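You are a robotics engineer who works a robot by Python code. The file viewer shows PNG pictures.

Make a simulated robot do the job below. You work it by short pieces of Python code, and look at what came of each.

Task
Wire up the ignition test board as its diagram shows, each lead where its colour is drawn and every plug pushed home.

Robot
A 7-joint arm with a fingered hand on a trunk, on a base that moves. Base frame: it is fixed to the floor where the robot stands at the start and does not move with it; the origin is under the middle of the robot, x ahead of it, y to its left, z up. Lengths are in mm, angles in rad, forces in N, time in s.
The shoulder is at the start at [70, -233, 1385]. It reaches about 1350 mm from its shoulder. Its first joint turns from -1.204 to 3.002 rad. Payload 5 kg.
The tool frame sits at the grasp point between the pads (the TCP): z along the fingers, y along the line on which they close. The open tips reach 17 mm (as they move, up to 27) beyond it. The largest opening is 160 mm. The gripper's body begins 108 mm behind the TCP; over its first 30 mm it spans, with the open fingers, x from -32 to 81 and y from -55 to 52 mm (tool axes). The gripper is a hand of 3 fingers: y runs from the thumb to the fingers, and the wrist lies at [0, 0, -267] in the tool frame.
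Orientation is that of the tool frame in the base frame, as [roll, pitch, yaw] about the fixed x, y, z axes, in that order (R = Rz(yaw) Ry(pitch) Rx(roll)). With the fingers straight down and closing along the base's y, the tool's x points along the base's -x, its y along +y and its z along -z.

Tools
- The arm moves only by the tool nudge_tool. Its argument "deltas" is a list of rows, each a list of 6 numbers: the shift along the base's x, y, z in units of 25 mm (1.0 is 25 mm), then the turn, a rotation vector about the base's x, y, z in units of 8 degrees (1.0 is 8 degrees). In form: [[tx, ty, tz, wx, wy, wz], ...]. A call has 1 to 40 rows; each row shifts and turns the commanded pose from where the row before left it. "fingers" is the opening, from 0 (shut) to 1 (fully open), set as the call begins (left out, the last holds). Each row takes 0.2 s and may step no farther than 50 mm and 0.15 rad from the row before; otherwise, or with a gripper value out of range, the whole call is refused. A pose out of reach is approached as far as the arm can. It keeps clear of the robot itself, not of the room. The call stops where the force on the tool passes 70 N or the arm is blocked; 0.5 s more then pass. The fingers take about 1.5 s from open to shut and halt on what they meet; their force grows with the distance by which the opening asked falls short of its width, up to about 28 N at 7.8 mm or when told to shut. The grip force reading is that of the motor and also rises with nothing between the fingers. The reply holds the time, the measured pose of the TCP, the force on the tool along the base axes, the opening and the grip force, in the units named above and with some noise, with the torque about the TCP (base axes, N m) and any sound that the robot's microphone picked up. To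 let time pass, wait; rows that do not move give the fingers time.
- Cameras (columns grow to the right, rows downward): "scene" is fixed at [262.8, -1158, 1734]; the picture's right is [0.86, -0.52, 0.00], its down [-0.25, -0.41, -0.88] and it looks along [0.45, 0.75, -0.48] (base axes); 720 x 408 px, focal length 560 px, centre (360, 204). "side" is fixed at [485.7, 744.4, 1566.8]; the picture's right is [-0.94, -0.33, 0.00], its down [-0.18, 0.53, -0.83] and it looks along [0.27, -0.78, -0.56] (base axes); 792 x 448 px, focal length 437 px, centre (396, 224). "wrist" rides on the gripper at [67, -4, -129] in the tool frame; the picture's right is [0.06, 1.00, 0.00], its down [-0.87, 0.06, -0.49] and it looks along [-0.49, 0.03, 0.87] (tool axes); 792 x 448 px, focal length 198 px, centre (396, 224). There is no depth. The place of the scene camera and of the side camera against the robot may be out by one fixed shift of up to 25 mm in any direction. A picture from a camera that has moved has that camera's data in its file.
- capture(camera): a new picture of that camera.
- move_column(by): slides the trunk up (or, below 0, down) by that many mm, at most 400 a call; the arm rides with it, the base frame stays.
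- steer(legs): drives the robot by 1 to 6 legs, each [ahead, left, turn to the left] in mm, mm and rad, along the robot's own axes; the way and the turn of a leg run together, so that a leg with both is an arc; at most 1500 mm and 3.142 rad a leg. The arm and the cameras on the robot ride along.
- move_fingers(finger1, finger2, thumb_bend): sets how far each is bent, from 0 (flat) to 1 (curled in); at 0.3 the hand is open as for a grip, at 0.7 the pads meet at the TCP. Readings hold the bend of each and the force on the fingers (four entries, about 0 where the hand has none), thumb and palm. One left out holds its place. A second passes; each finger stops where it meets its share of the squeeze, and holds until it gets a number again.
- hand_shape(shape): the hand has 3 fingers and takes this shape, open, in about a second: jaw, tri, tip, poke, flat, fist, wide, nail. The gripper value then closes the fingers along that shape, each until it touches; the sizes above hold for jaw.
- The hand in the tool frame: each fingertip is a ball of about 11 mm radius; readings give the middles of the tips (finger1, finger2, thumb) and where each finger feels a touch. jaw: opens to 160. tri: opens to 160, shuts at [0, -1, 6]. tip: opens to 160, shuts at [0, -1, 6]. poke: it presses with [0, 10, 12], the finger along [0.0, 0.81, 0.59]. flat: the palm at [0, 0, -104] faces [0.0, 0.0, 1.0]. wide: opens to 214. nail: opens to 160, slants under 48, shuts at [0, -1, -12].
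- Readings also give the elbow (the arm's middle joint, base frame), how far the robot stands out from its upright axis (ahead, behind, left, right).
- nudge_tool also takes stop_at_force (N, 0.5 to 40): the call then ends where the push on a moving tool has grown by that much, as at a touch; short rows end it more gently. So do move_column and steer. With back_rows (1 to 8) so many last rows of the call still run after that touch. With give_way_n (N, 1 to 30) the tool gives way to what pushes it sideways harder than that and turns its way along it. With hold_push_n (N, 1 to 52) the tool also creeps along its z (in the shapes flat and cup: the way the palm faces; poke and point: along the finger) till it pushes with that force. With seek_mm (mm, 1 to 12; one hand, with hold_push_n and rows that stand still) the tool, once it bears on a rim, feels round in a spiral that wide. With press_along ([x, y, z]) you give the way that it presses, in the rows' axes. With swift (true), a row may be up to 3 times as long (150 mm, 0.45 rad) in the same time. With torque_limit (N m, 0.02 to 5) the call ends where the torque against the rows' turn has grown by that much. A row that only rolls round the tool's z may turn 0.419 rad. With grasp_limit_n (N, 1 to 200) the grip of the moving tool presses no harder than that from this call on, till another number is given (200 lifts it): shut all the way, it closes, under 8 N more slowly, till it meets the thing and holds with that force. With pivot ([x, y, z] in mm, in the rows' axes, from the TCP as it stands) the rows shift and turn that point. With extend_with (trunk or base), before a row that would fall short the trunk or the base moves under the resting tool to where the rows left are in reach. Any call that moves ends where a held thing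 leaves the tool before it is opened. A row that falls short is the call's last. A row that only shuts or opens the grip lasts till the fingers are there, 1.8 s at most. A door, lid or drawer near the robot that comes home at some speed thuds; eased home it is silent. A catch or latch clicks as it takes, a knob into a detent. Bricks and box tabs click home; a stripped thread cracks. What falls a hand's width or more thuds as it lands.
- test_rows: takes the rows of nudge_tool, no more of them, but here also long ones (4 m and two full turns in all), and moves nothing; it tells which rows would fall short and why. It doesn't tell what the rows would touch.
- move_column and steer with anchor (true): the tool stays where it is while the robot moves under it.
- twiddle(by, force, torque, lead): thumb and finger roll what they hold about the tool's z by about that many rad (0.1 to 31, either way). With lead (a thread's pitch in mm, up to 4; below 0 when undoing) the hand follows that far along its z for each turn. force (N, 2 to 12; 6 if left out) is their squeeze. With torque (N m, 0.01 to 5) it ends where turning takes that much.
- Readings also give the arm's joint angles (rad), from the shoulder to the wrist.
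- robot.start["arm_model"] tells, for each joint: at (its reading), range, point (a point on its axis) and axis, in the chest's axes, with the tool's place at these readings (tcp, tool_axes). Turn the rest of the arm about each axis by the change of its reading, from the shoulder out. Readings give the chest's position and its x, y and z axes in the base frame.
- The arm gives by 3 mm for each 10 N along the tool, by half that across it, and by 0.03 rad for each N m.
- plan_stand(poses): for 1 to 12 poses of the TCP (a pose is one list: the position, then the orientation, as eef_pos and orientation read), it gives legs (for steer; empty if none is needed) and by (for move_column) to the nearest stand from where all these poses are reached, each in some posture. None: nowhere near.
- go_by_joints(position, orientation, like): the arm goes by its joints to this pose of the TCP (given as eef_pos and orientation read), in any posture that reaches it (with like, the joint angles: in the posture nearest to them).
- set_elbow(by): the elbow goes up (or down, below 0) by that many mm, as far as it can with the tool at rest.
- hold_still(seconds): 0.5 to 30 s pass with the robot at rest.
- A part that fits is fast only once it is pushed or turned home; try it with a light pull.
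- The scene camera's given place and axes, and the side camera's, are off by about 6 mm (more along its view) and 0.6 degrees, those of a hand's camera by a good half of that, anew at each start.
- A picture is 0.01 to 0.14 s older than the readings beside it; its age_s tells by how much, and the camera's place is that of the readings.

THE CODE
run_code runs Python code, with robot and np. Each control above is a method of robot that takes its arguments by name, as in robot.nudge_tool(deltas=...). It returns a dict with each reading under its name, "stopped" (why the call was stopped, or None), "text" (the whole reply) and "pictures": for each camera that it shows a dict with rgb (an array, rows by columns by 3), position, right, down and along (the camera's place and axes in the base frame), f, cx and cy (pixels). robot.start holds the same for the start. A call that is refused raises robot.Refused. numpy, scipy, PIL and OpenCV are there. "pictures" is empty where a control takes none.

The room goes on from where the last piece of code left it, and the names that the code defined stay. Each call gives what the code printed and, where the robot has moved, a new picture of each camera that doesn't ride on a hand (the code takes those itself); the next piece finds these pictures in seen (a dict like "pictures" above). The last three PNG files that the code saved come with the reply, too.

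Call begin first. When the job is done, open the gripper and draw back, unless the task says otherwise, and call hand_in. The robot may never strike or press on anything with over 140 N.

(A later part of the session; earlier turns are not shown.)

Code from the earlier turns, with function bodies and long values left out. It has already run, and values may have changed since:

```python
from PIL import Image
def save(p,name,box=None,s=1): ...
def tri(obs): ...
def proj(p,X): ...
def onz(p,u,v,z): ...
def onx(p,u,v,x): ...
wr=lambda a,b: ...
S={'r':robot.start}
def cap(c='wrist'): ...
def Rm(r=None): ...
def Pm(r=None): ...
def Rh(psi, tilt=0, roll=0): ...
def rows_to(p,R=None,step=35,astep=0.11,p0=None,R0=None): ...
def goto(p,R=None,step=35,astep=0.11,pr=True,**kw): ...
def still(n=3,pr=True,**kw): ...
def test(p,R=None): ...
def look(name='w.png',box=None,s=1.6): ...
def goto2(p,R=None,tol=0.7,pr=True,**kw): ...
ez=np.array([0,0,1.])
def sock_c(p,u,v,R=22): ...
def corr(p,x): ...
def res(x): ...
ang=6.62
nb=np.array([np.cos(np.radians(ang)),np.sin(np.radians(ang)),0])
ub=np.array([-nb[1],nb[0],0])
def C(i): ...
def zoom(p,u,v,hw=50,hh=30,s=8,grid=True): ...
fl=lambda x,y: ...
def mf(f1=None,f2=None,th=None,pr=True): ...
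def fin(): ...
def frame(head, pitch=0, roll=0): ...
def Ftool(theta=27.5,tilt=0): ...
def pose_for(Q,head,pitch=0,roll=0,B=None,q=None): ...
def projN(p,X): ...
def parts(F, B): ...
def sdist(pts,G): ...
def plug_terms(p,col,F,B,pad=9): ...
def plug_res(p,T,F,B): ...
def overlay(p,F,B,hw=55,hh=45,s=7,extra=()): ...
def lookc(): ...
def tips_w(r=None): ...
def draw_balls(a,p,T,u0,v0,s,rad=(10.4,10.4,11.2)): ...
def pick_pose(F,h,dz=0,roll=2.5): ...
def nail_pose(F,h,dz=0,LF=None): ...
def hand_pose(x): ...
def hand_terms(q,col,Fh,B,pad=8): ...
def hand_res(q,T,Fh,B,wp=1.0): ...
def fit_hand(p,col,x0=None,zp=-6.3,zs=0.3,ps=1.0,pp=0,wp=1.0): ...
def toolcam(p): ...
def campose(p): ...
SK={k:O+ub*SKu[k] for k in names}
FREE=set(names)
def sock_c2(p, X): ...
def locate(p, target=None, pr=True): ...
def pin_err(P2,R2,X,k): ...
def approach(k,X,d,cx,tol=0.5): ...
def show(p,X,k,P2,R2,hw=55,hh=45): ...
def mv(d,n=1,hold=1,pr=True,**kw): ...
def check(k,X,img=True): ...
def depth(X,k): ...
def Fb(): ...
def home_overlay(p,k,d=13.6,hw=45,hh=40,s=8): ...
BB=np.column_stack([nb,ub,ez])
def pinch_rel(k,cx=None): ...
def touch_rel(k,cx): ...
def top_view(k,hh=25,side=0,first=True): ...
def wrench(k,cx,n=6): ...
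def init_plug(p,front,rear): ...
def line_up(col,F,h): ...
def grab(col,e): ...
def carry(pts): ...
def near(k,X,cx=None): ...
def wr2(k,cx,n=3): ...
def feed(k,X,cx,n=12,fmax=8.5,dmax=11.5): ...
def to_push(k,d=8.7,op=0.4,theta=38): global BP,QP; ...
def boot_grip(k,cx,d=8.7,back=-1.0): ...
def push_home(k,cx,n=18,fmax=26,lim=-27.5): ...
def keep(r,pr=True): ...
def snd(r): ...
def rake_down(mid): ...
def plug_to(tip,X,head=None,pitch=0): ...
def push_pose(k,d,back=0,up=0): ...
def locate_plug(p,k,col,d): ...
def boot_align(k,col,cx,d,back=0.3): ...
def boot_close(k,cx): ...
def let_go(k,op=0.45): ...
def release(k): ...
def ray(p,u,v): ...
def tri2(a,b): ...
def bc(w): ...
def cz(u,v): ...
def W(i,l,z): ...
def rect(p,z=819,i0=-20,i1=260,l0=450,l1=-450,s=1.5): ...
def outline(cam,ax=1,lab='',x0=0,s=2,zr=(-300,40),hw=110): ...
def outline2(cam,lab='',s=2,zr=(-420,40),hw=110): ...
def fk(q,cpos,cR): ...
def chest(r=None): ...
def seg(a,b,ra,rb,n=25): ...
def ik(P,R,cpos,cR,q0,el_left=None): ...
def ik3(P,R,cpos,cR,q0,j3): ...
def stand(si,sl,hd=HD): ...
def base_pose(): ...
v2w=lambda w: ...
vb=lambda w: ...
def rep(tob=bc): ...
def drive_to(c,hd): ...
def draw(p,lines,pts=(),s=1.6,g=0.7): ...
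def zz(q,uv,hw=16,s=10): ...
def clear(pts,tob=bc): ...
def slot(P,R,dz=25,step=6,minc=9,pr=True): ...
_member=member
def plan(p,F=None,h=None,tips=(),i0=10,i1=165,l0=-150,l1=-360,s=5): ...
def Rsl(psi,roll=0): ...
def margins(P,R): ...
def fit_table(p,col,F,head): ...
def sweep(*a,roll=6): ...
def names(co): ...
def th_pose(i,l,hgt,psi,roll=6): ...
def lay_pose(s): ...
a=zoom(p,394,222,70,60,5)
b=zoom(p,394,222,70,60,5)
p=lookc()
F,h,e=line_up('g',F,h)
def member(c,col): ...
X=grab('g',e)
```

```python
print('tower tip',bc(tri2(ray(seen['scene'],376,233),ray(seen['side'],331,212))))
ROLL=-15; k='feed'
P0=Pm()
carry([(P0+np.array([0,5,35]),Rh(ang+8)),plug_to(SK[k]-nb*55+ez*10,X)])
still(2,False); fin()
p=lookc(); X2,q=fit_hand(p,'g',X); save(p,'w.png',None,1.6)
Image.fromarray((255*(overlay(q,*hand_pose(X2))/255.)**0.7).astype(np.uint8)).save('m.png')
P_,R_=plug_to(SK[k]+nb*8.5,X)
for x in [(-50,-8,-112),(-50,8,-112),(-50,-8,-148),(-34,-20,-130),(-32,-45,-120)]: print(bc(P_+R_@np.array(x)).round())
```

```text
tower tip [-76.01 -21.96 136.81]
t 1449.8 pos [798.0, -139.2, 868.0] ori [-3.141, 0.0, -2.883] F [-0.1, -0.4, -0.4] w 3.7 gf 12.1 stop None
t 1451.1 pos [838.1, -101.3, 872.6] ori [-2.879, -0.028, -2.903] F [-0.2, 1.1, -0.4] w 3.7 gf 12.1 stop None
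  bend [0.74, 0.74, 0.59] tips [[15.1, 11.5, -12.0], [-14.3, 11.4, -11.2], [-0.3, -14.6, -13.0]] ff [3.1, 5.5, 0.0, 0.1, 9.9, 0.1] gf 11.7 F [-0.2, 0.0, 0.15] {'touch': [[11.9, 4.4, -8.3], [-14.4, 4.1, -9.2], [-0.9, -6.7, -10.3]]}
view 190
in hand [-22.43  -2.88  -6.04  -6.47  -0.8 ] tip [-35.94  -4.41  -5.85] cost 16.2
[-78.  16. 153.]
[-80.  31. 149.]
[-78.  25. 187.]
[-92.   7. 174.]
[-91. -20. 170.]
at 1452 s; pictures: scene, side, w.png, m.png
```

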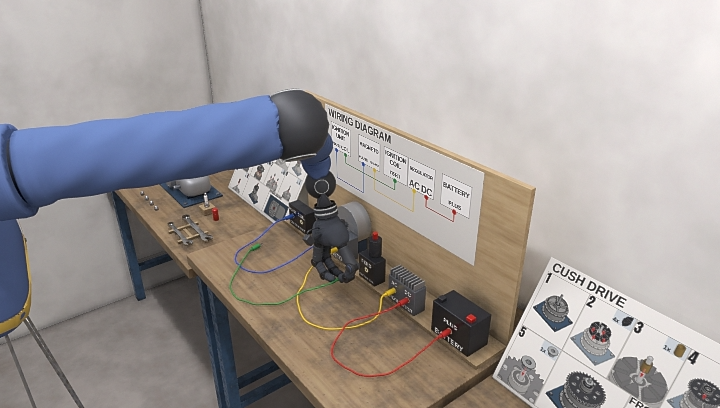

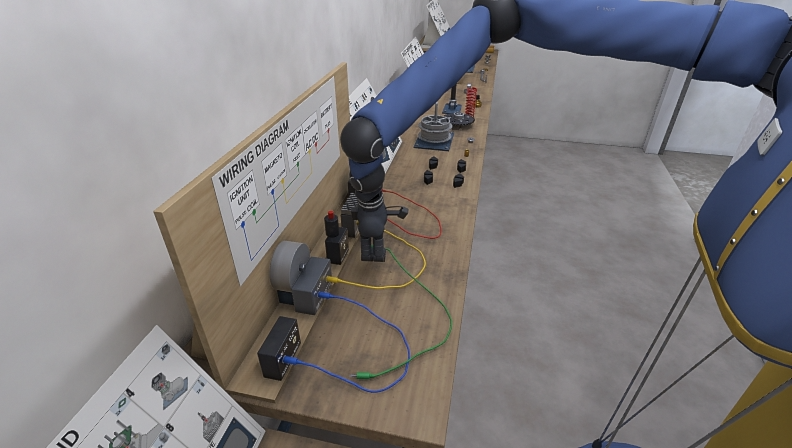

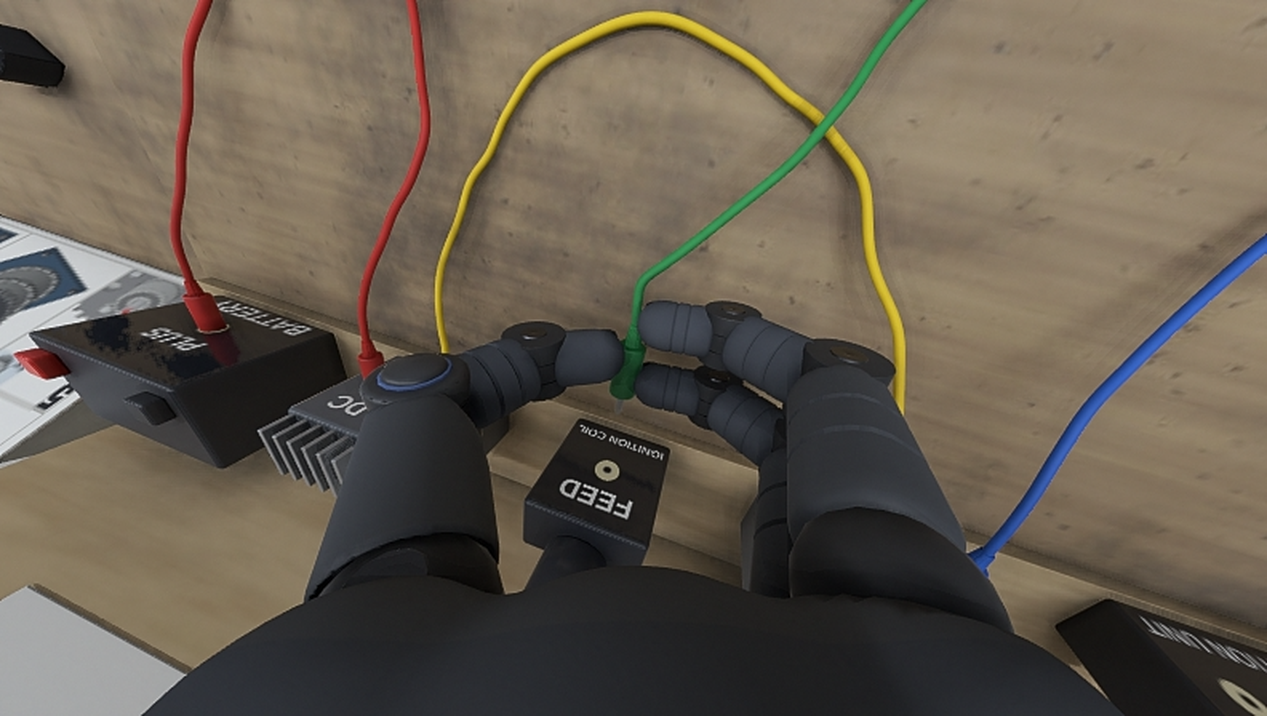

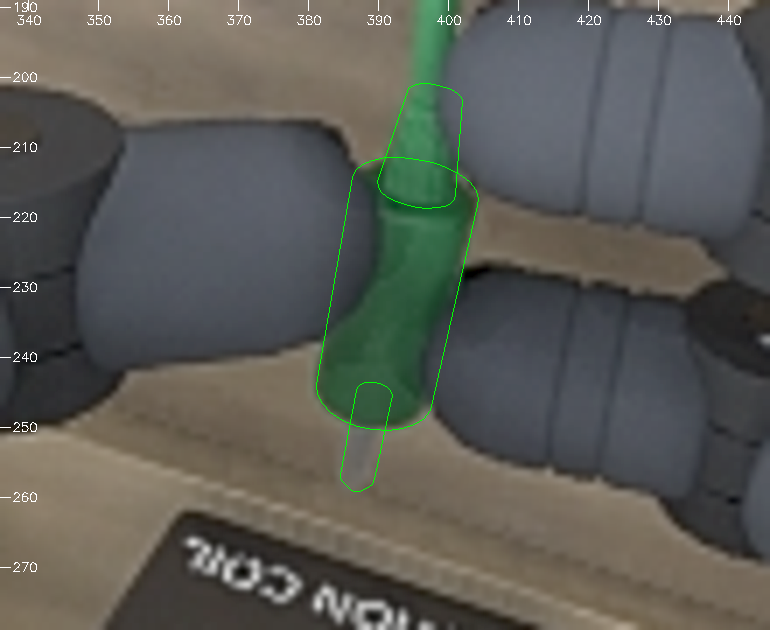

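```python
X=0.8*X+0.2*X2
e,cx=near(k,X); print(e,cx); fin()
```

```text
t 1454.9 pos [862.7, -98.9, 860.7] ori [-2.876, -0.031, -2.899] F [-0.1, -0.1, 0.3] w 3.7 gf 12.0 stop None
view 191
  seen {'feed': [-0.0, 0.0]} corr [ 0.21 -0.15  0.24] [ 0.   -0.01 -0.  ]
  pin vs feed (in,left,up) [-30.29   0.25  -0.87] yaw -0.0 pitch -0.3
t 1457.9 pos [880.2, -95.7, 862.5] ori [-2.882, -0.026, -2.901] F [0.4, -0.6, -0.9] w 3.7 gf 11.8 stop None
view 192
  seen {'feed': [0.0, 0.0]} corr [0.06 0.85 0.01] [-0.   -0.    0.01]
  pin vs feed (in,left,up) [-12.25   0.72   0.74] yaw 0.2 pitch 0.1
t 1459.5 pos [887.0, -95.5, 863.1] ori [-2.882, -0.026, -2.901] F [0.0, -0.5, -0.5] w 3.7 gf 11.9 stop None
view 193
  seen {'feed': [0.0, -0.0]} corr [-1.2  -0.34 -1.05] [-0.    0.01 -0.  ]
  pin vs feed (in,left,up) [-4.52 -0.43 -0.13] yaw 0.1 pitch -0.0
[-4.52 -0.43 -0.13] [-1.2  -0.34 -1.05 -0.    0.   -0.  ]
  bend [0.74, 0.74, 0.59] tips [[15.1, 11.5, -12.0], [-14.3, 11.4, -11.2], [-0.3, -14.6, -13.0]] ff [3.0, 5.3, 0.0, 0.0, 9.8, 0.1] gf 11.9 F [0.13, 0.13, -0.33] {'touch': [[12.0, 4.8, -8.6], [-13.7, 3.5, -9.2], [-0.8, -7.3, -9.2]]}
at 1460 s; pictures: scene, side, m.png
```

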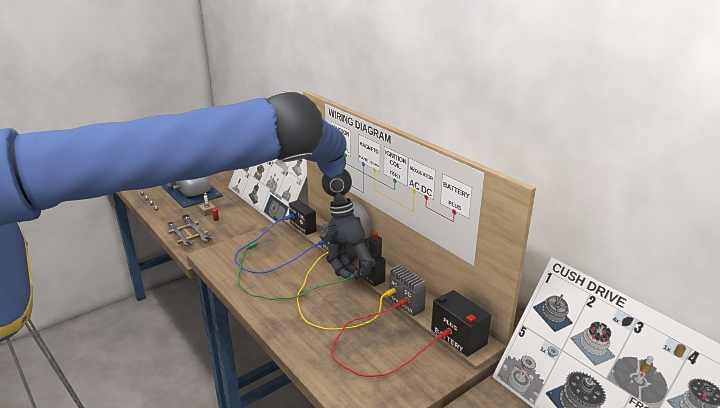

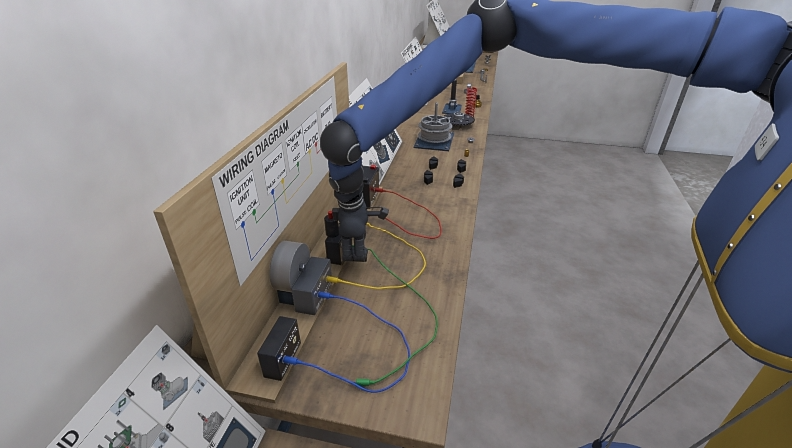

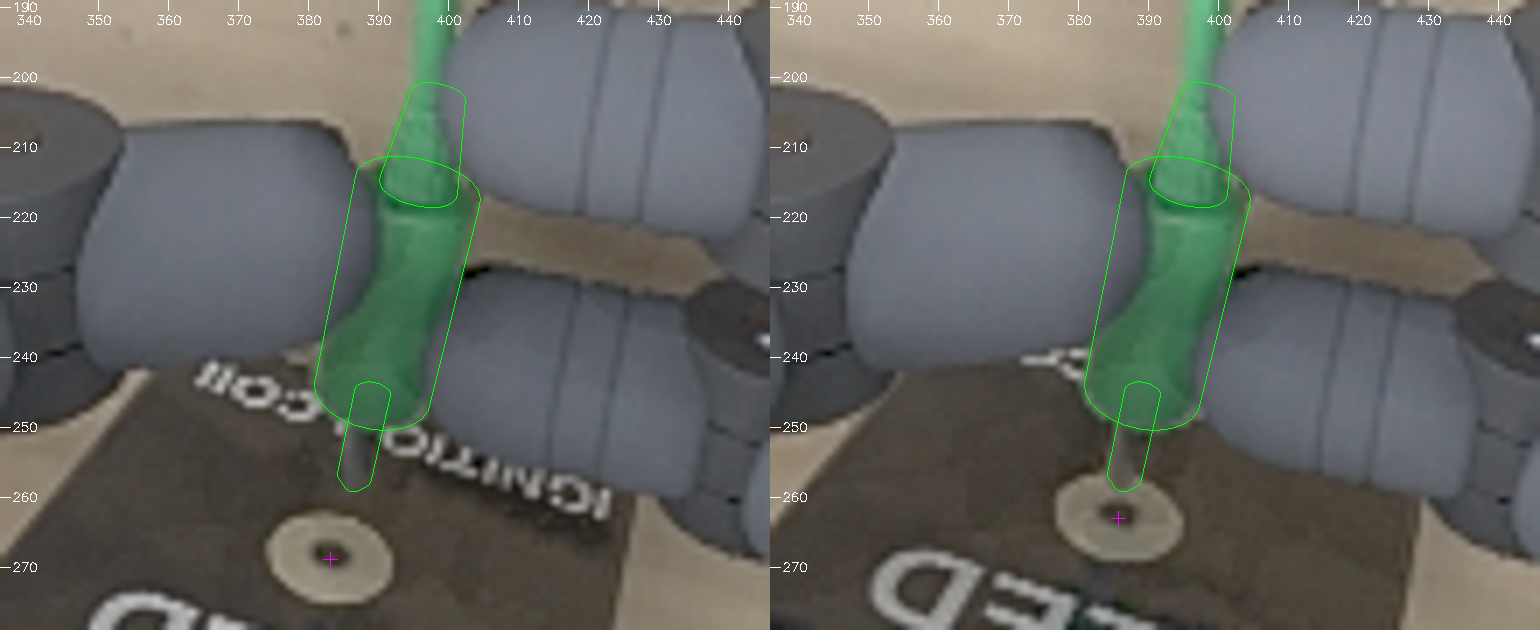

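```python
mv([3,-e[1]*0.7,-e[2]-0.3],2,0)
e=feed(k,X,cx,fmax=7)
```

```text
t 1462.1 pos [889.4, -96.2, 861.7] ori [-2.882, -0.026, -2.901] F [-1.0, -0.1, -0.6] w 3.7 gf 11.7 stop None
  d [-3.86 -1.32 -2.31] F [-0.11 -0.2   0.1 ] M [-0.43 18.14  7.64] [3.1, 5.4, 0.1, 0.0, 9.8, 0.0] [-13.6, 3.9, -8.6]
  d [-1.49  0.93 -0.91] F [-0.09  0.13  0.08] M [ 4.94  9.72 -8.16] [3.2, 5.4, 0.0, 0.0, 9.8, 0.0] [-14.3, 3.0, -9.1]
  d [ 0.48  0.5  -1.71] F [-0.21 -0.53 -0.03] M [  4.66 -10.62  28.5 ] [3.0, 4.3, 0.0, 0.0, 9.3, 0.0] [-14.2, 4.2, -8.5]
  d [ 1.61  0.03 -1.33] F [-2.5  -0.05  0.37] M [ 24.24 -11.55  11.36] [1.9, 4.1, 0.1, 0.1, 7.1, 0.1] [-14.8, 3.7, -8.7]
  d [ 1.91 -0.    0.07] F [-3.71  0.18  0.12] M [  1.79 -23.44  11.52] [2.0, 3.9, 0.0, 0.0, 6.7, 0.0] [-14.7, 4.8, -8.0]
  d [ 5.79 -0.35 -1.63] F [-2.63  0.46  0.25] M [-29.36   8.71   4.59] [1.7, 4.2, 0.0, 0.0, 6.2, 0.0] [-14.4, 4.1, -7.5]
  d [ 4.84  0.16 -1.73] F [-4.26 -0.11  0.77] M [30.68 20.68 17.43] [2.0, 3.8, 0.0, 0.1, 6.7, 0.0] [-14.1, 4.3, -7.8]
  d [ 6.91  0.55 -2.23] F [-7.8  -0.4   1.35] M [-0.96 21.23  1.09] [2.4, 3.2, 0.0, 0.0, 7.2, 0.1] [-14.0, 4.1, -8.5]
view 194
  seen {} corr [0. 0. 0.] [0. 0. 0.]
  pin vs feed (in,left,up) [7.83 0.87 0.41] yaw 0.1 pitch 0.1
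at 1478 s; pictures: scene, side, m.png
```

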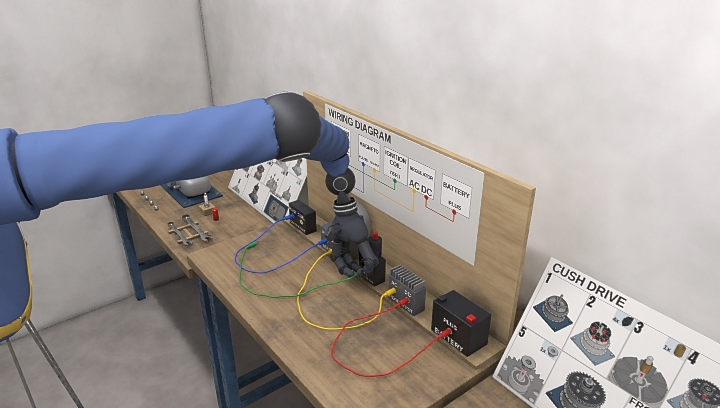

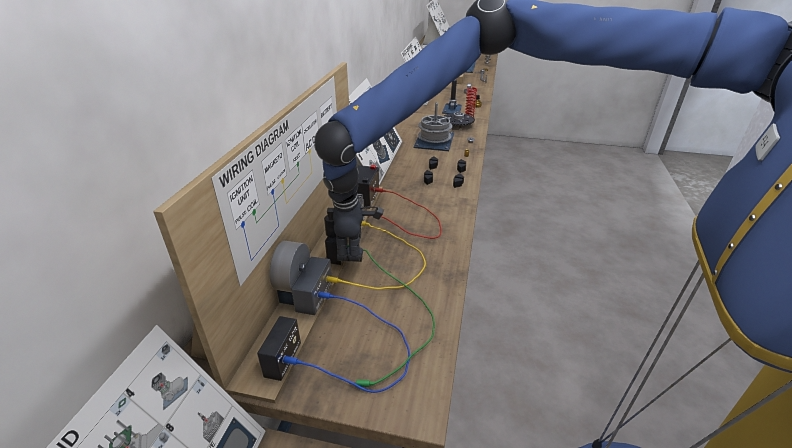

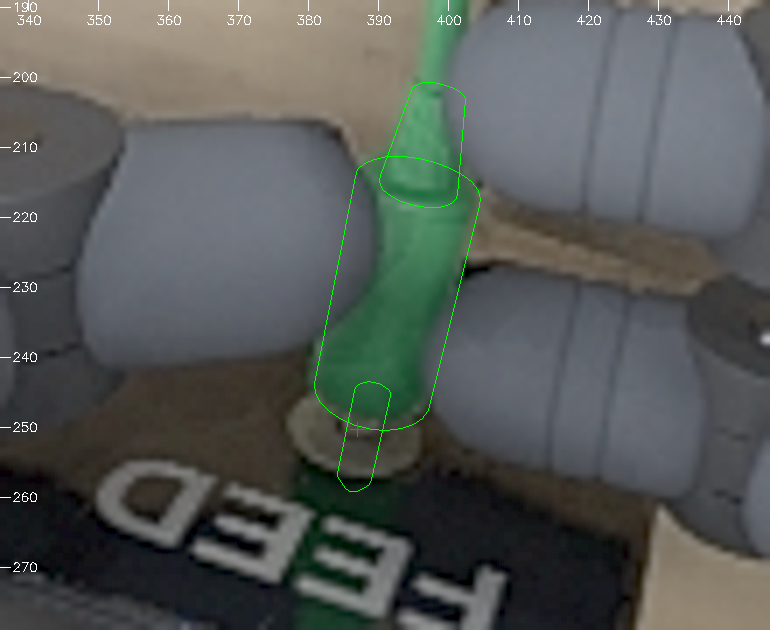

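```python
mv([0.9,-0.3,0.3],1,2); print(Fb()); fin()
FREE.discard(k); PR=0
b=release(k)
Image.fromarray((255*(b/255.)**0.6).astype(np.uint8)).save('m.png')
cx=to_push(k,op=0.38)
p_,R_=push_pose(k,8.3,0.3,0.3)
for t in S['r']['fingertips']:
    w=p_+R_@np.array(t); print((w-SK[k])@BB)
```

```text
t 1481.3 pos [899.7, -93.5, 861.4] ori [-2.882, -0.024, -2.899] F [-6.8, -0.9, 0.2] w 3.5 gf 5.1 stop None
[-7.77  0.17  0.98]
  bend [0.74, 0.73, 0.6] tips [[14.8, 11.8, -11.6], [-14.3, 11.4, -11.2], [-0.3, -14.6, -13.0]] ff [2.3, 3.3, 0.0, 0.0, 6.3, 0.1] gf 5.1 F [-7.74, -0.73, 0.98] {'touch': [[13.5, 4.0, -7.2], [-13.0, 4.1, -8.5], [-1.4, -7.4, -9.3]]}
t 1482.2 pos [899.4, -93.5, 861.4] ori [-2.882, -0.024, -2.899] F [-2.5, -0.4, 1.2] w 3.5 gf 4.6 stop None
[-2.73 -0.05  1.65]
t 1484.0 pos [899.4, -93.8, 861.5] ori [-2.882, -0.026, -2.901] F [0.5, 0.4, 0.3] w 30.4 gf 0.0 stop None
[-0.6  -0.18  0.2 ]
t 1484.9 pos [890.6, -94.7, 862.2] ori [-2.882, -0.024, -2.901] F [-0.2, -0.8, 0.4] w 30.4 gf 0.0 stop None
  bend [0.67, 0.67, 0.52] tips [[14.6, 27.3, -10.7], [-15.1, 27.1, -11.7], [0.2, -27.6, -12.8]] ff [0.0, 0.0, 0.0, 0.1, 0.0, 0.0] gf 0.0 F [-0.35, 0.57, 0.31] {}
view 195
t 1486.1 pos [881.6, -96.9, 909.2] ori [-2.882, -0.024, -2.899] F [0.5, -0.4, -0.2] w 30.4 gf 0.0 stop None
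t 1495.8 pos [877.6, -99.6, 913.7] ori [-2.59, 0.597, -2.188] F [-0.9, 0.0, 0.3] w 61.1 gf 0.2 stop None
view 196
  seen {} corr [0. 0. 0.] [0. 0. 0.]
[[-72.94  17.83  14.44]
 [-55.8   36.01  32.13]
 [-28.22 -38.02  59.79]]
[-70.38  18.13 -30.05]
[-53.12  36.34 -12.51]
[-25.65 -37.64  15.38]
at 1496 s; pictures: scene, side, m.png, w.png
```

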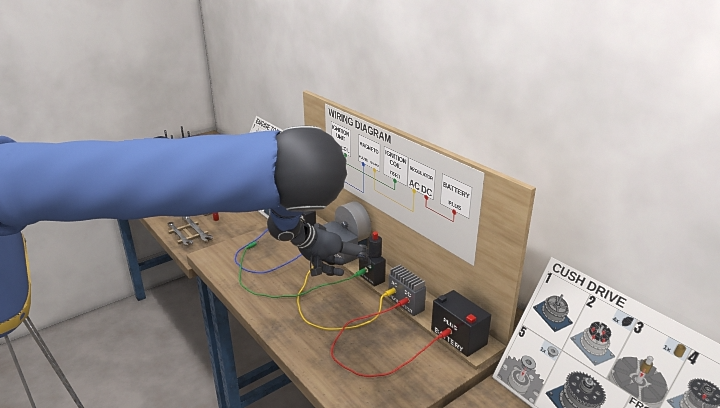

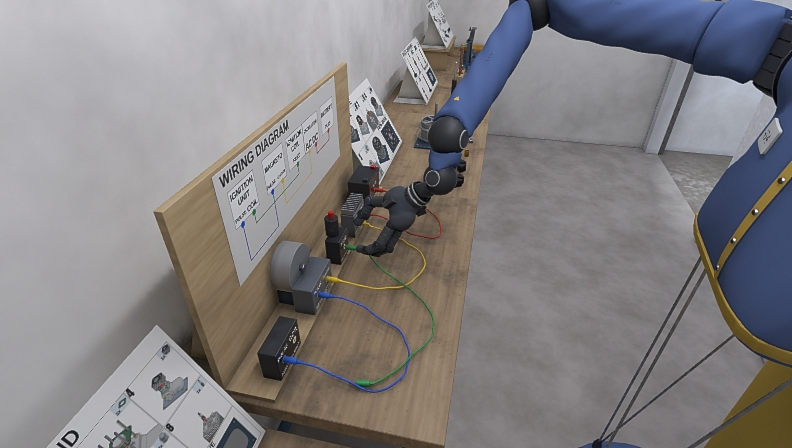

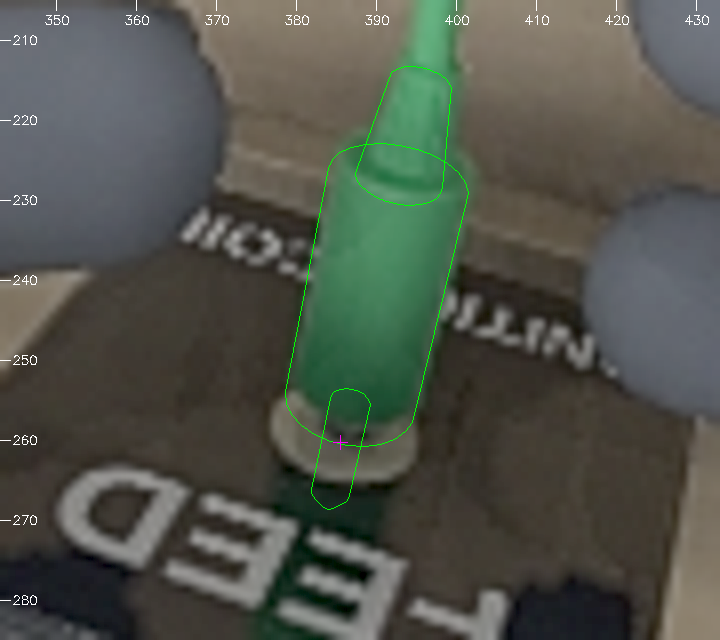

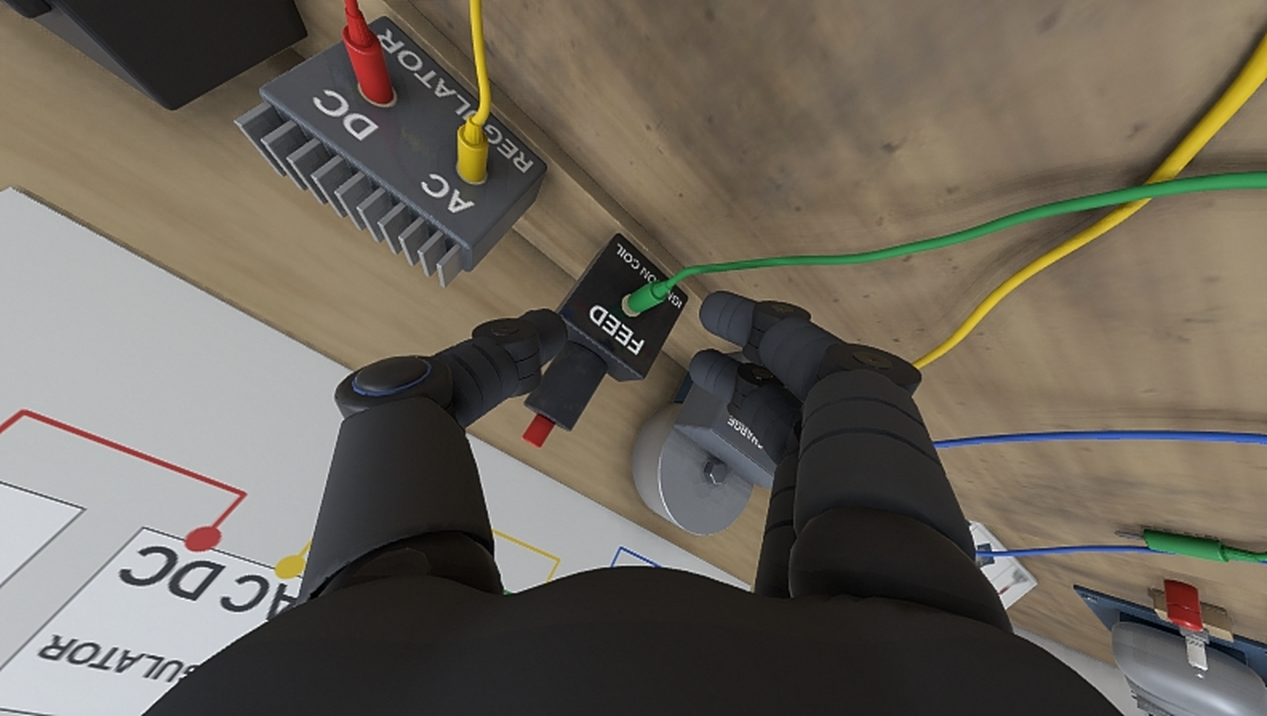

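```python
still(3,False,fingers=0.52)
cx=boot_align(k,'g',cx,7.7)
p=lookc(); save(p,'w.png',None,1.6)
```

```text
t 1500.7 pos [879.5, -97.6, 868.4] ori [-2.585, 0.595, -2.189] F [0.2, -0.4, -0.3] w 82.9 gf 0.1 stop None
view 197
  plug corr [ 0.89  0.97 -0.59] 25.4
pinch [-39.87   1.7   -0.47] [ 0.03 -0.19  0.17]
view 198
  plug corr [0.98 1.36 0.61] 23.9
pinch [-39.65   0.34  -0.15] [-0.34 -0.01  0.44]
  bend [0.49, 0.49, 0.49] tips [[14.8, 52.5, 6.7], [-14.7, 52.0, 6.3], [0.5, -54.7, 5.2]] ff [0.1, 0.1, 0.0, 0.0, 0.0, 0.0] gf 0.1 F [-0.34, -0.05, 0.44] {}
view 199
at 1504 s; pictures: scene, side, m.png, w.png
```

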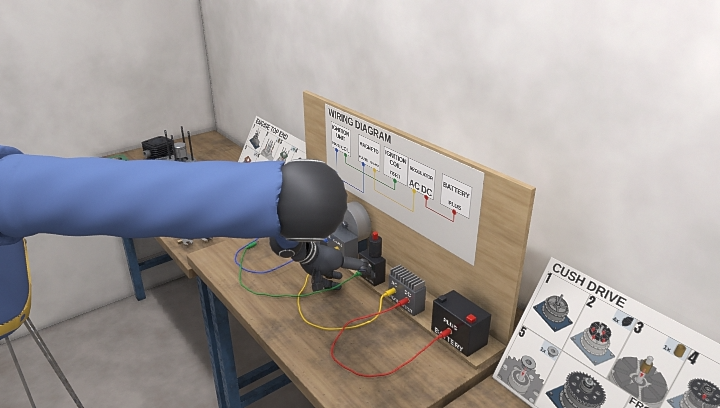

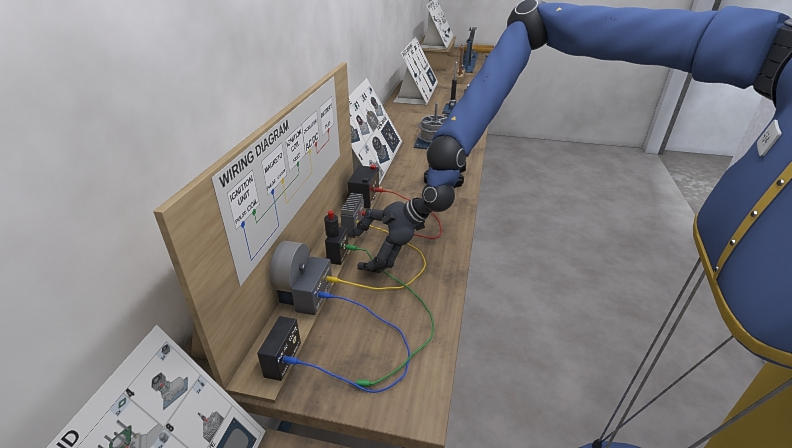

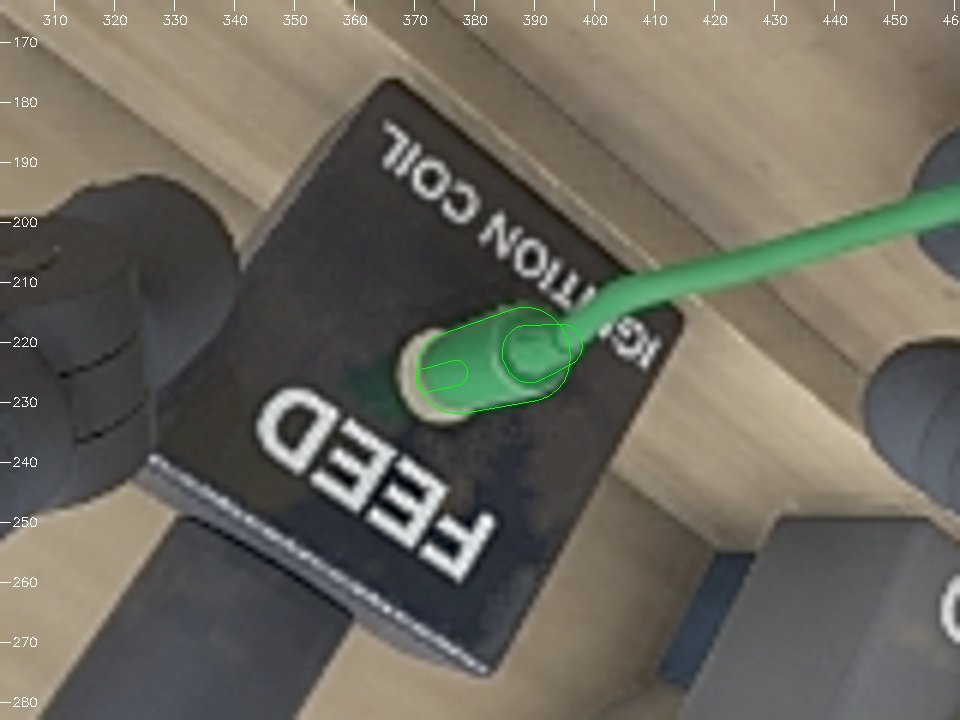

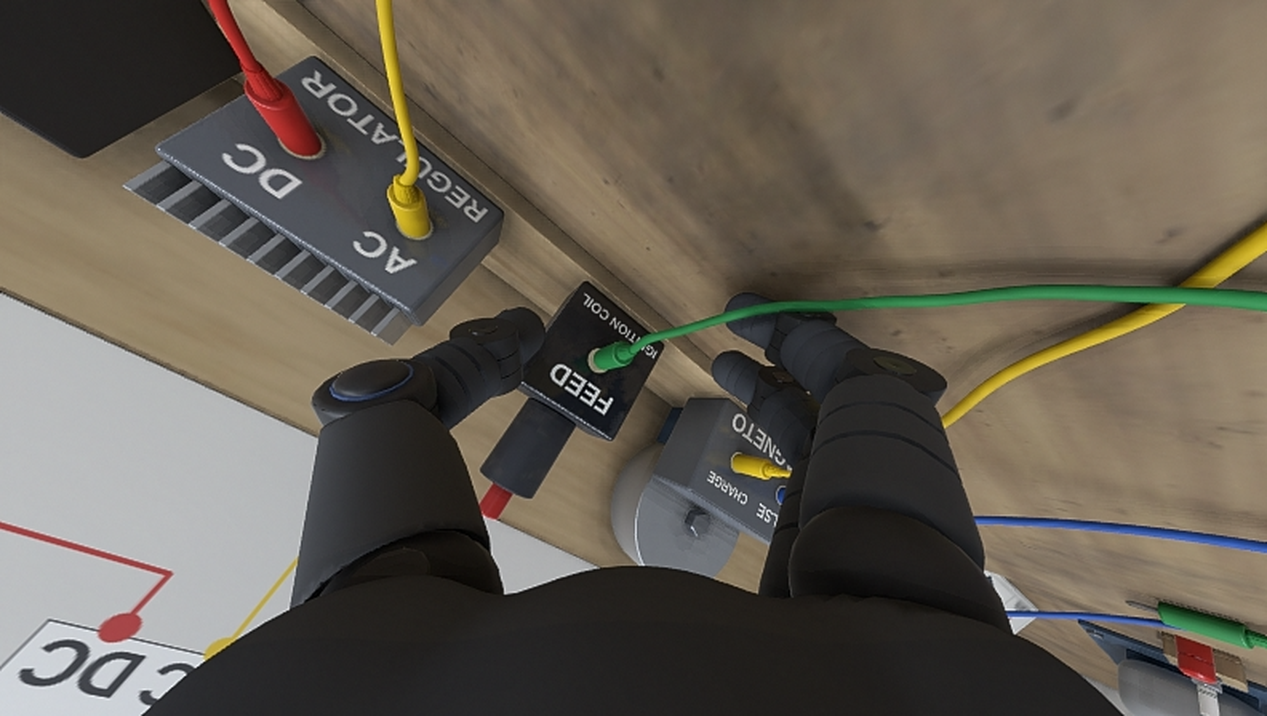

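```python
still(4,False,fingers=0.3); print(Fb())
if boot_close(k,cx):
    push_home(k,cx,n=22,fmax=21)
p=lookc(); save(p,'w.png',(250,120,550,320),4)
```

```text
[-0.08  0.11  0.1 ]
[0.15 0.06 0.14] [0.0, 5.2, 0.0, 0.0, 4.4, 0.0] [None, [-38.3, 3.8, -0.3], [-39.6, -3.4, -0.4]]
[2.81 0.48 0.5 ] [0.1, 14.3, 0.1, 0.0, 15.7, 0.0] [None, [-36.2, 5.5, -0.4], [-41.8, -4.2, -3.5]]
  pinch [-38.79   1.32   0.15] F [3.06 0.8  0.73] M [20.62 11.19] 14.5 16.0 28.0 [[-36.7, 5.6, -0.6], [-42.1, -4.6, -2.9]]
  pinch [-38.26   0.76   1.05] F [-2.55  1.    0.83] M [35.19 54.53] 16.8 18.1 27.9 [[-36.6, 6.6, -0.6], [-42.9, -4.5, -0.7]]
  pinch [-38.15  -0.05   1.73] F [-3.8   1.24  0.06] M [-29.29  25.93] 17.3 18.6 28.0 [[-35.9, 4.8, 0.7], [-41.4, -5.5, -0.5]]
  pinch [-37.74   0.13   1.25] F [-6.47  1.4   1.02] M [50.38 23.37] 18.8 20.0 28.0 [[-36.1, 5.1, 0.4], [-42.1, -4.9, -1.1]]
  pinch [-37.46  -0.11   1.94] F [-9.28  1.29  1.08] M [-0.45 24.83] 19.7 20.7 27.9 [[-36.1, 4.4, 0.9], [-40.9, -5.4, -0.3]]
  pinch [-36.69  -0.4    1.52] F [-11.6    1.53   1.23] M [29.98 66.72] 20.9 21.6 27.5 [[-34.6, 4.6, -0.2], [-40.7, -5.0, -1.2]]
  pinch [-36.19  -0.35   1.31] F [-13.98   1.64   1.56] M [58.81 51.94] 22.1 22.6 27.9 [[-33.4, 5.9, -0.3], [-40.2, -5.6, -2.1]]
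  pinch [-34.67   0.81   1.21] F [-15.84   1.55   1.26] M [44.58 87.75] 23.0 22.5 28.3 [[-32.2, 7.2, -0.2], [-38.6, -3.4, -2.2]]
  pinch [-35.19   0.67   1.61] F [-19.34   1.79   2.19] M [33.77 96.25] 24.8 23.9 27.7 [[-32.7, 6.8, -0.1], [-38.9, -4.0, -1.2]]
  pinch [-34.83   0.34   2.41] F [-21.43   2.01   1.88] M [ 50.96 132.49] 25.9 24.0 27.7 [[-31.8, 7.8, 0.8], [-38.1, -4.6, -0.5]]
  ** t 1524.1 heard: snap
  pinch [-31.8   -0.53   3.52] F [-12.37   3.05   1.34] M [23.11 72.1 ] 24.3 21.6 28.1 [[-28.2, 5.8, 1.5], [-36.0, -5.0, -0.2]]
  pinch [-31.55  -0.84   3.52] F [-15.37   3.91   1.84] M [-4.63 58.75] 26.3 21.8 27.4 [[-28.3, 6.8, 0.3], [-36.4, -5.6, -0.0]]
  pinch [-29.5   -2.17   2.62] F [-19.19   4.08   2.02] M [28.83 59.63] 27.6 21.7 28.7 [[-26.2, 5.4, -0.5], [-33.9, -7.2, 0.1]]
  pinch [-29.06  -2.71   2.6 ] F [-22.31   5.05   2.73] M [34.06 77.61] 29.9 21.4 27.7 [[-25.1, 5.3, -0.2], [-33.9, -7.1, -1.5]]
view 200
at 1529 s; pictures: scene, side, w.png
```

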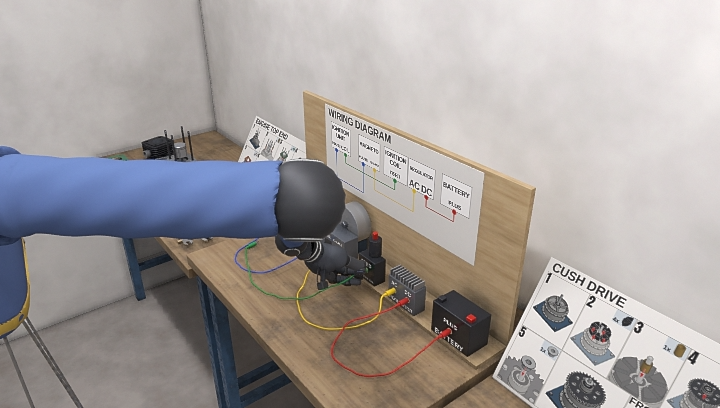

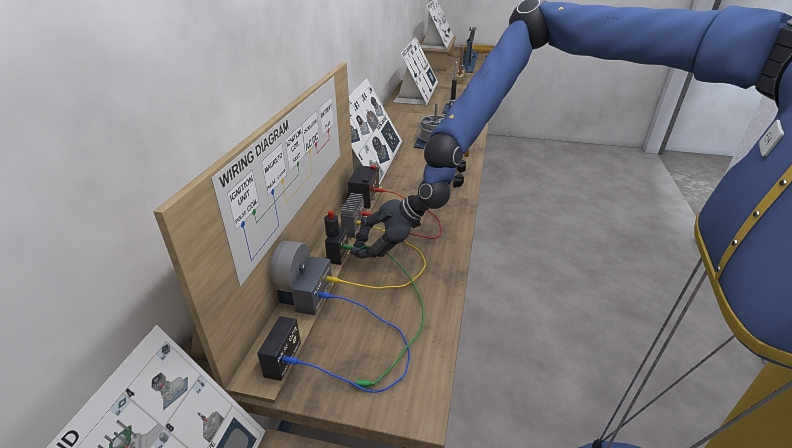

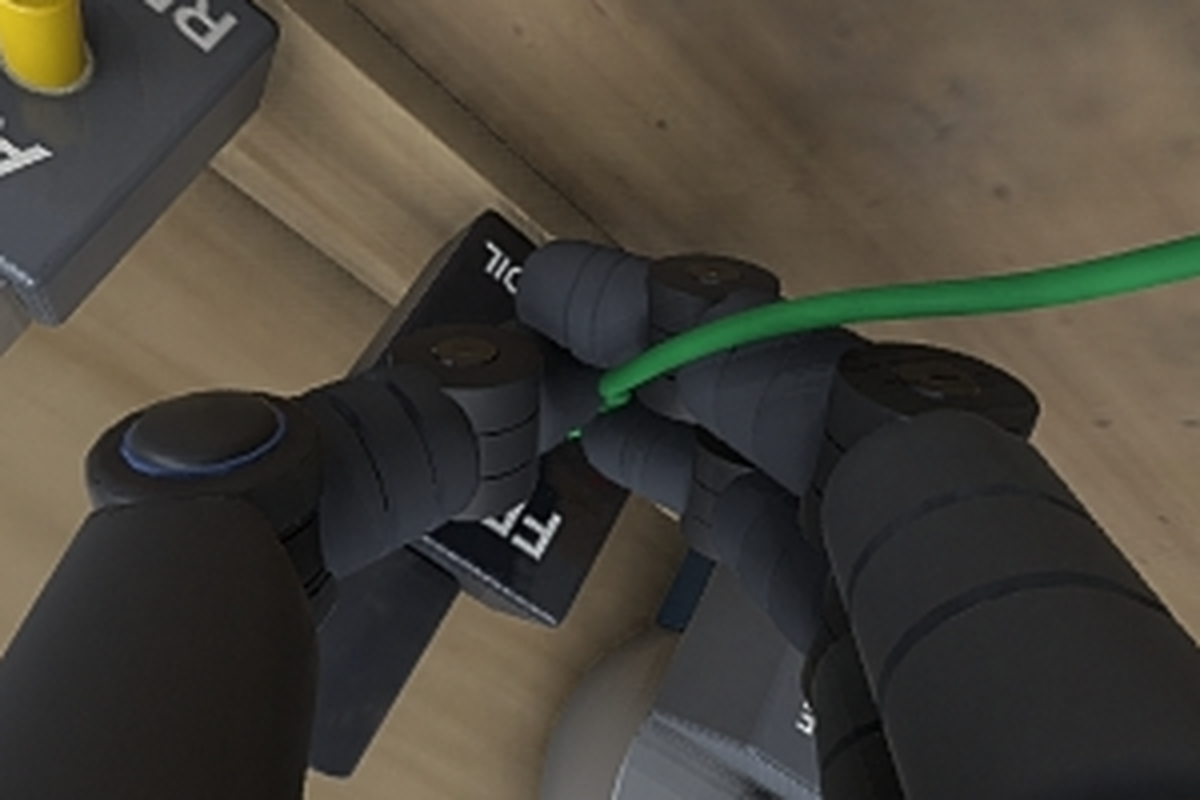

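```python
f=Fb(); mv([max(-8,f[0]/3.0),3.0,0],3,2); print(Fb())
still(4,False,fingers=0.15); print(Fb())
mv([-9,1,1],2,0,pr=False)
still(4,False,fingers=0.52); print(Fb()); fin()
p=lookc(); a=home_overlay(p,k,13.6,90,70,4)
mv([-6,18,8],3,0,stop_at_force=4); mv([-6,8,35],4,0,stop_at_force=4)
p=lookc(); b=home_overlay(p,k,13.6,90,70,4)
mv([-40,0,45],5,1,stop_at_force=4)
Image.fromarray(np.hstack([a,b])).save('m.png')
goto(W(-270,200,970),Rh(ang))
keep(robot.hand_shape(shape='nail'),False); still(4,False,fingers=0.17); still(4,False)
goto2(W(-260,350,900),Rh(ang-10),tol=2); still(2,False)
p=lookc(); save(p,'w.png',None,1.6)
```

```text
t 1530.4 pos [888.4, -101.5, 869.8] ori [-2.586, 0.596, -2.182] F [-6.0, 0.8, 2.1] w 0.1 gf 27.8 stop None
[-7.04  1.37  2.63]
[-0.03  0.88 -0.05]
[-0.08 -0.15 -0.26]
  bend [0.5, 0.49, 0.49] tips [[14.4, 50.8, 6.0], [-15.1, 51.6, 5.6], [0.4, -52.9, 5.4]] ff [0.0, 0.0, 0.0, 0.1, 0.1, 0.0] gf 0.0 F [-0.06, -0.16, -0.26] {}
view 201
t 1536.4 pos [872.8, -84.4, 880.4] ori [-2.592, 0.599, -2.189] F [0.0, 0.6, 0.3] w 82.2 gf 0.0 stop None
t 1538.3 pos [865.3, -78.2, 912.9] ori [-2.592, 0.599, -2.189] F [-0.2, -0.5, -0.2] w 82.2 gf 0.0 stop None
view 202
t 1541.1 pos [828.0, -83.2, 959.8] ori [-2.592, 0.599, -2.189] F [0.1, 0.3, 0.4] w 82.2 gf 0.2 stop None
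t 1543.6 pos [735.7, 102.3, 971.1] ori [-3.132, -0.004, -3.024] F [-0.5, 0.2, -0.5] w 82.3 gf 0.0 stop None
t 1552.6 pos [728.8, 250.2, 900.3] ori [-3.138, -0.001, 3.081] F [-0.1, 0.0, 0.5] w 28.9 gf 0.0 stop None
view 203
at 1553 s; pictures: scene, side, m.png, w.png
```

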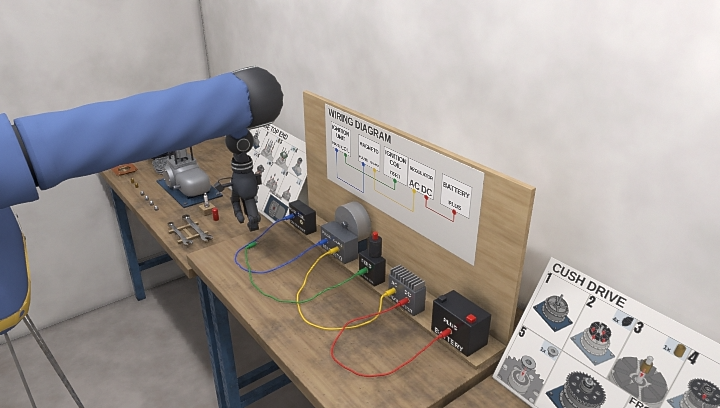

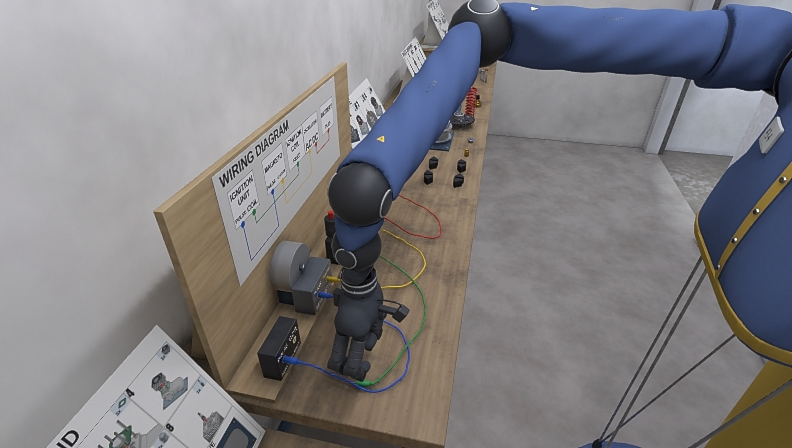

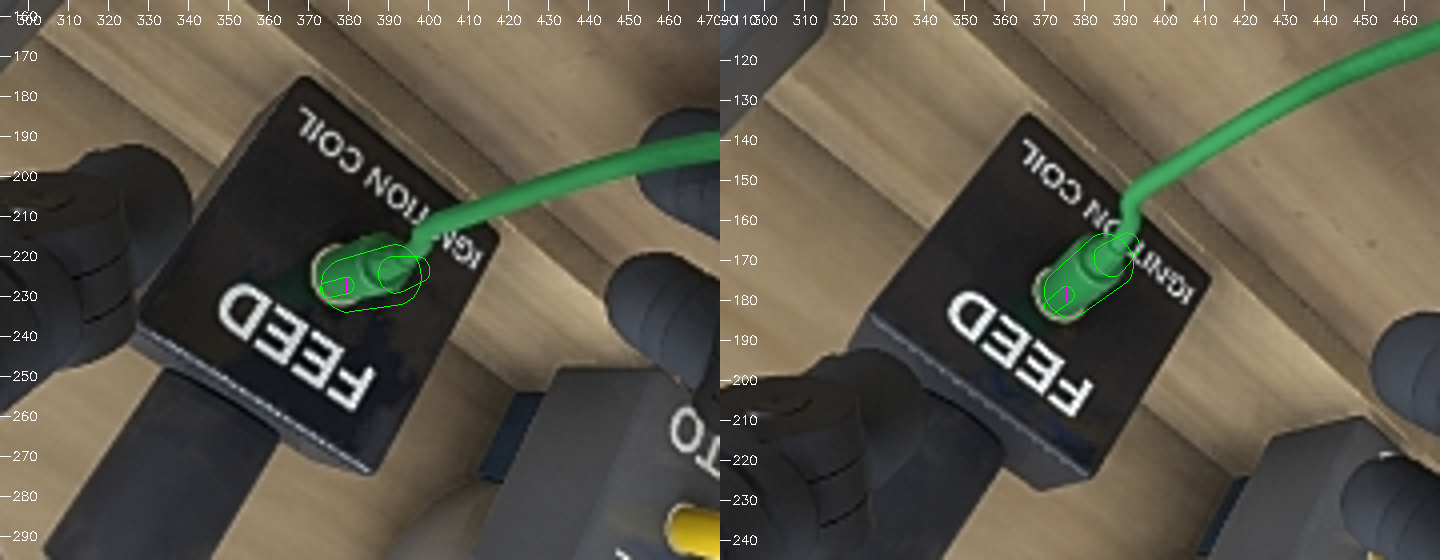

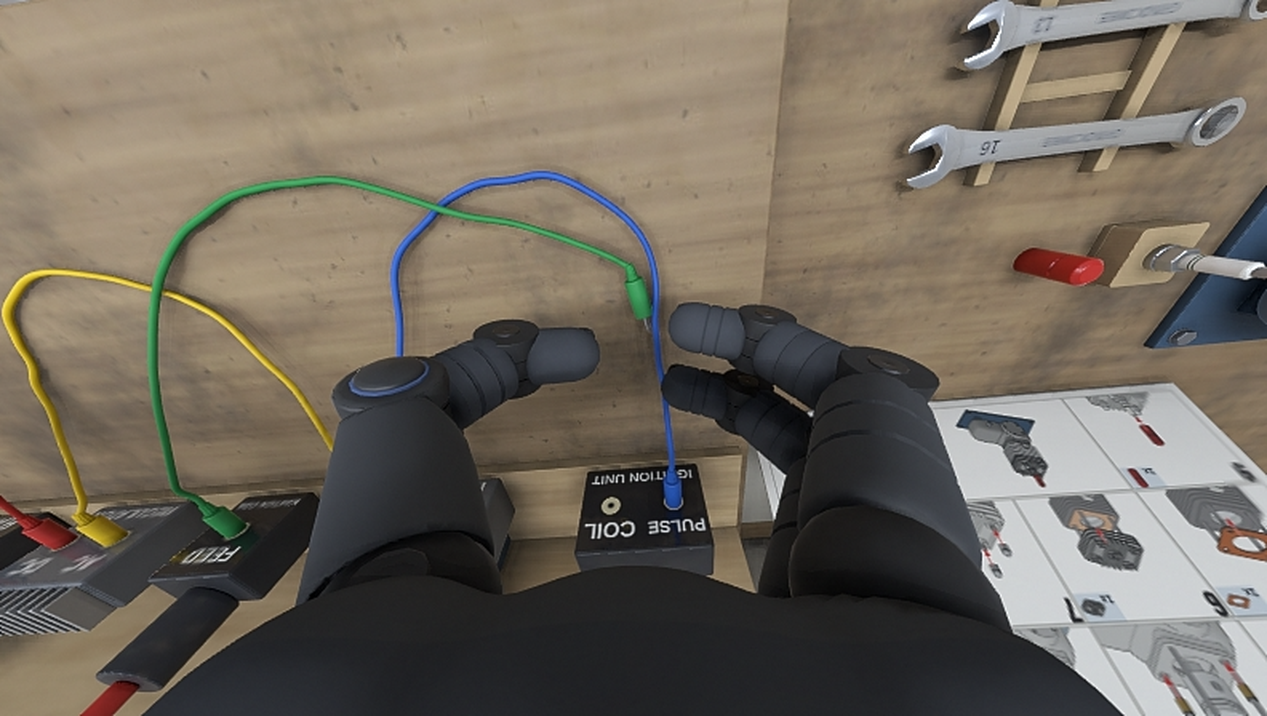

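```python
F,h=init_plug(p,(643,317),(635,282)); F,h=fit_table(p,'g',F,h); print(bc(F),h-ang)
p_,R_=nail_pose(F,h,32); goto2(p_+ub*(-2),R_,tol=1.2); still(2,False); p1=lookc(); F,h=fit_table(p1,'g',F,h); print(bc(F),h-ang)
goto2(p_-ub*45+ez*10,R_,tol=1.5); still(2,False); p2=lookc()
goto2(p_+ub*40+ez*25,R_,tol=1.5); still(2,False); p3=lookc()
ims=[plan(q,F,h,(),i0=-340,i1=-170,l0=405,l1=310) for q in (p1,p2,p3)]
Image.fromarray(np.hstack(ims)).save('m.png'); save(p1,'w.png',None,1.6)
```

```text
fit g [743.13 258.57  16.73] cost 3.8
[-243.45  356.01    6.5 ] 10.1066966840927
t 1556.1 pos [721.1, 252.4, 852.4] ori [-3.138, 0.0, -2.854] F [0.5, -0.5, 0.4] w 28.9 gf 0.0 stop None
view 204
fit g [743.28 258.09  16.92] cost 4.8
[-243.36  355.52    6.5 ] 10.302843639512577
t 1558.0 pos [727.2, 208.4, 861.3] ori [-3.141, 0.002, -2.854] F [-0.2, 0.2, 0.1] w 28.8 gf 0.0 stop None
view 205
t 1559.7 pos [715.5, 292.1, 876.3] ori [3.138, 0.0, -2.846] F [-0.5, 1.3, 0.4] w 28.8 gf 0.0 stop None
view 206
at 1560 s; pictures: scene, side, m.png, w.png
```

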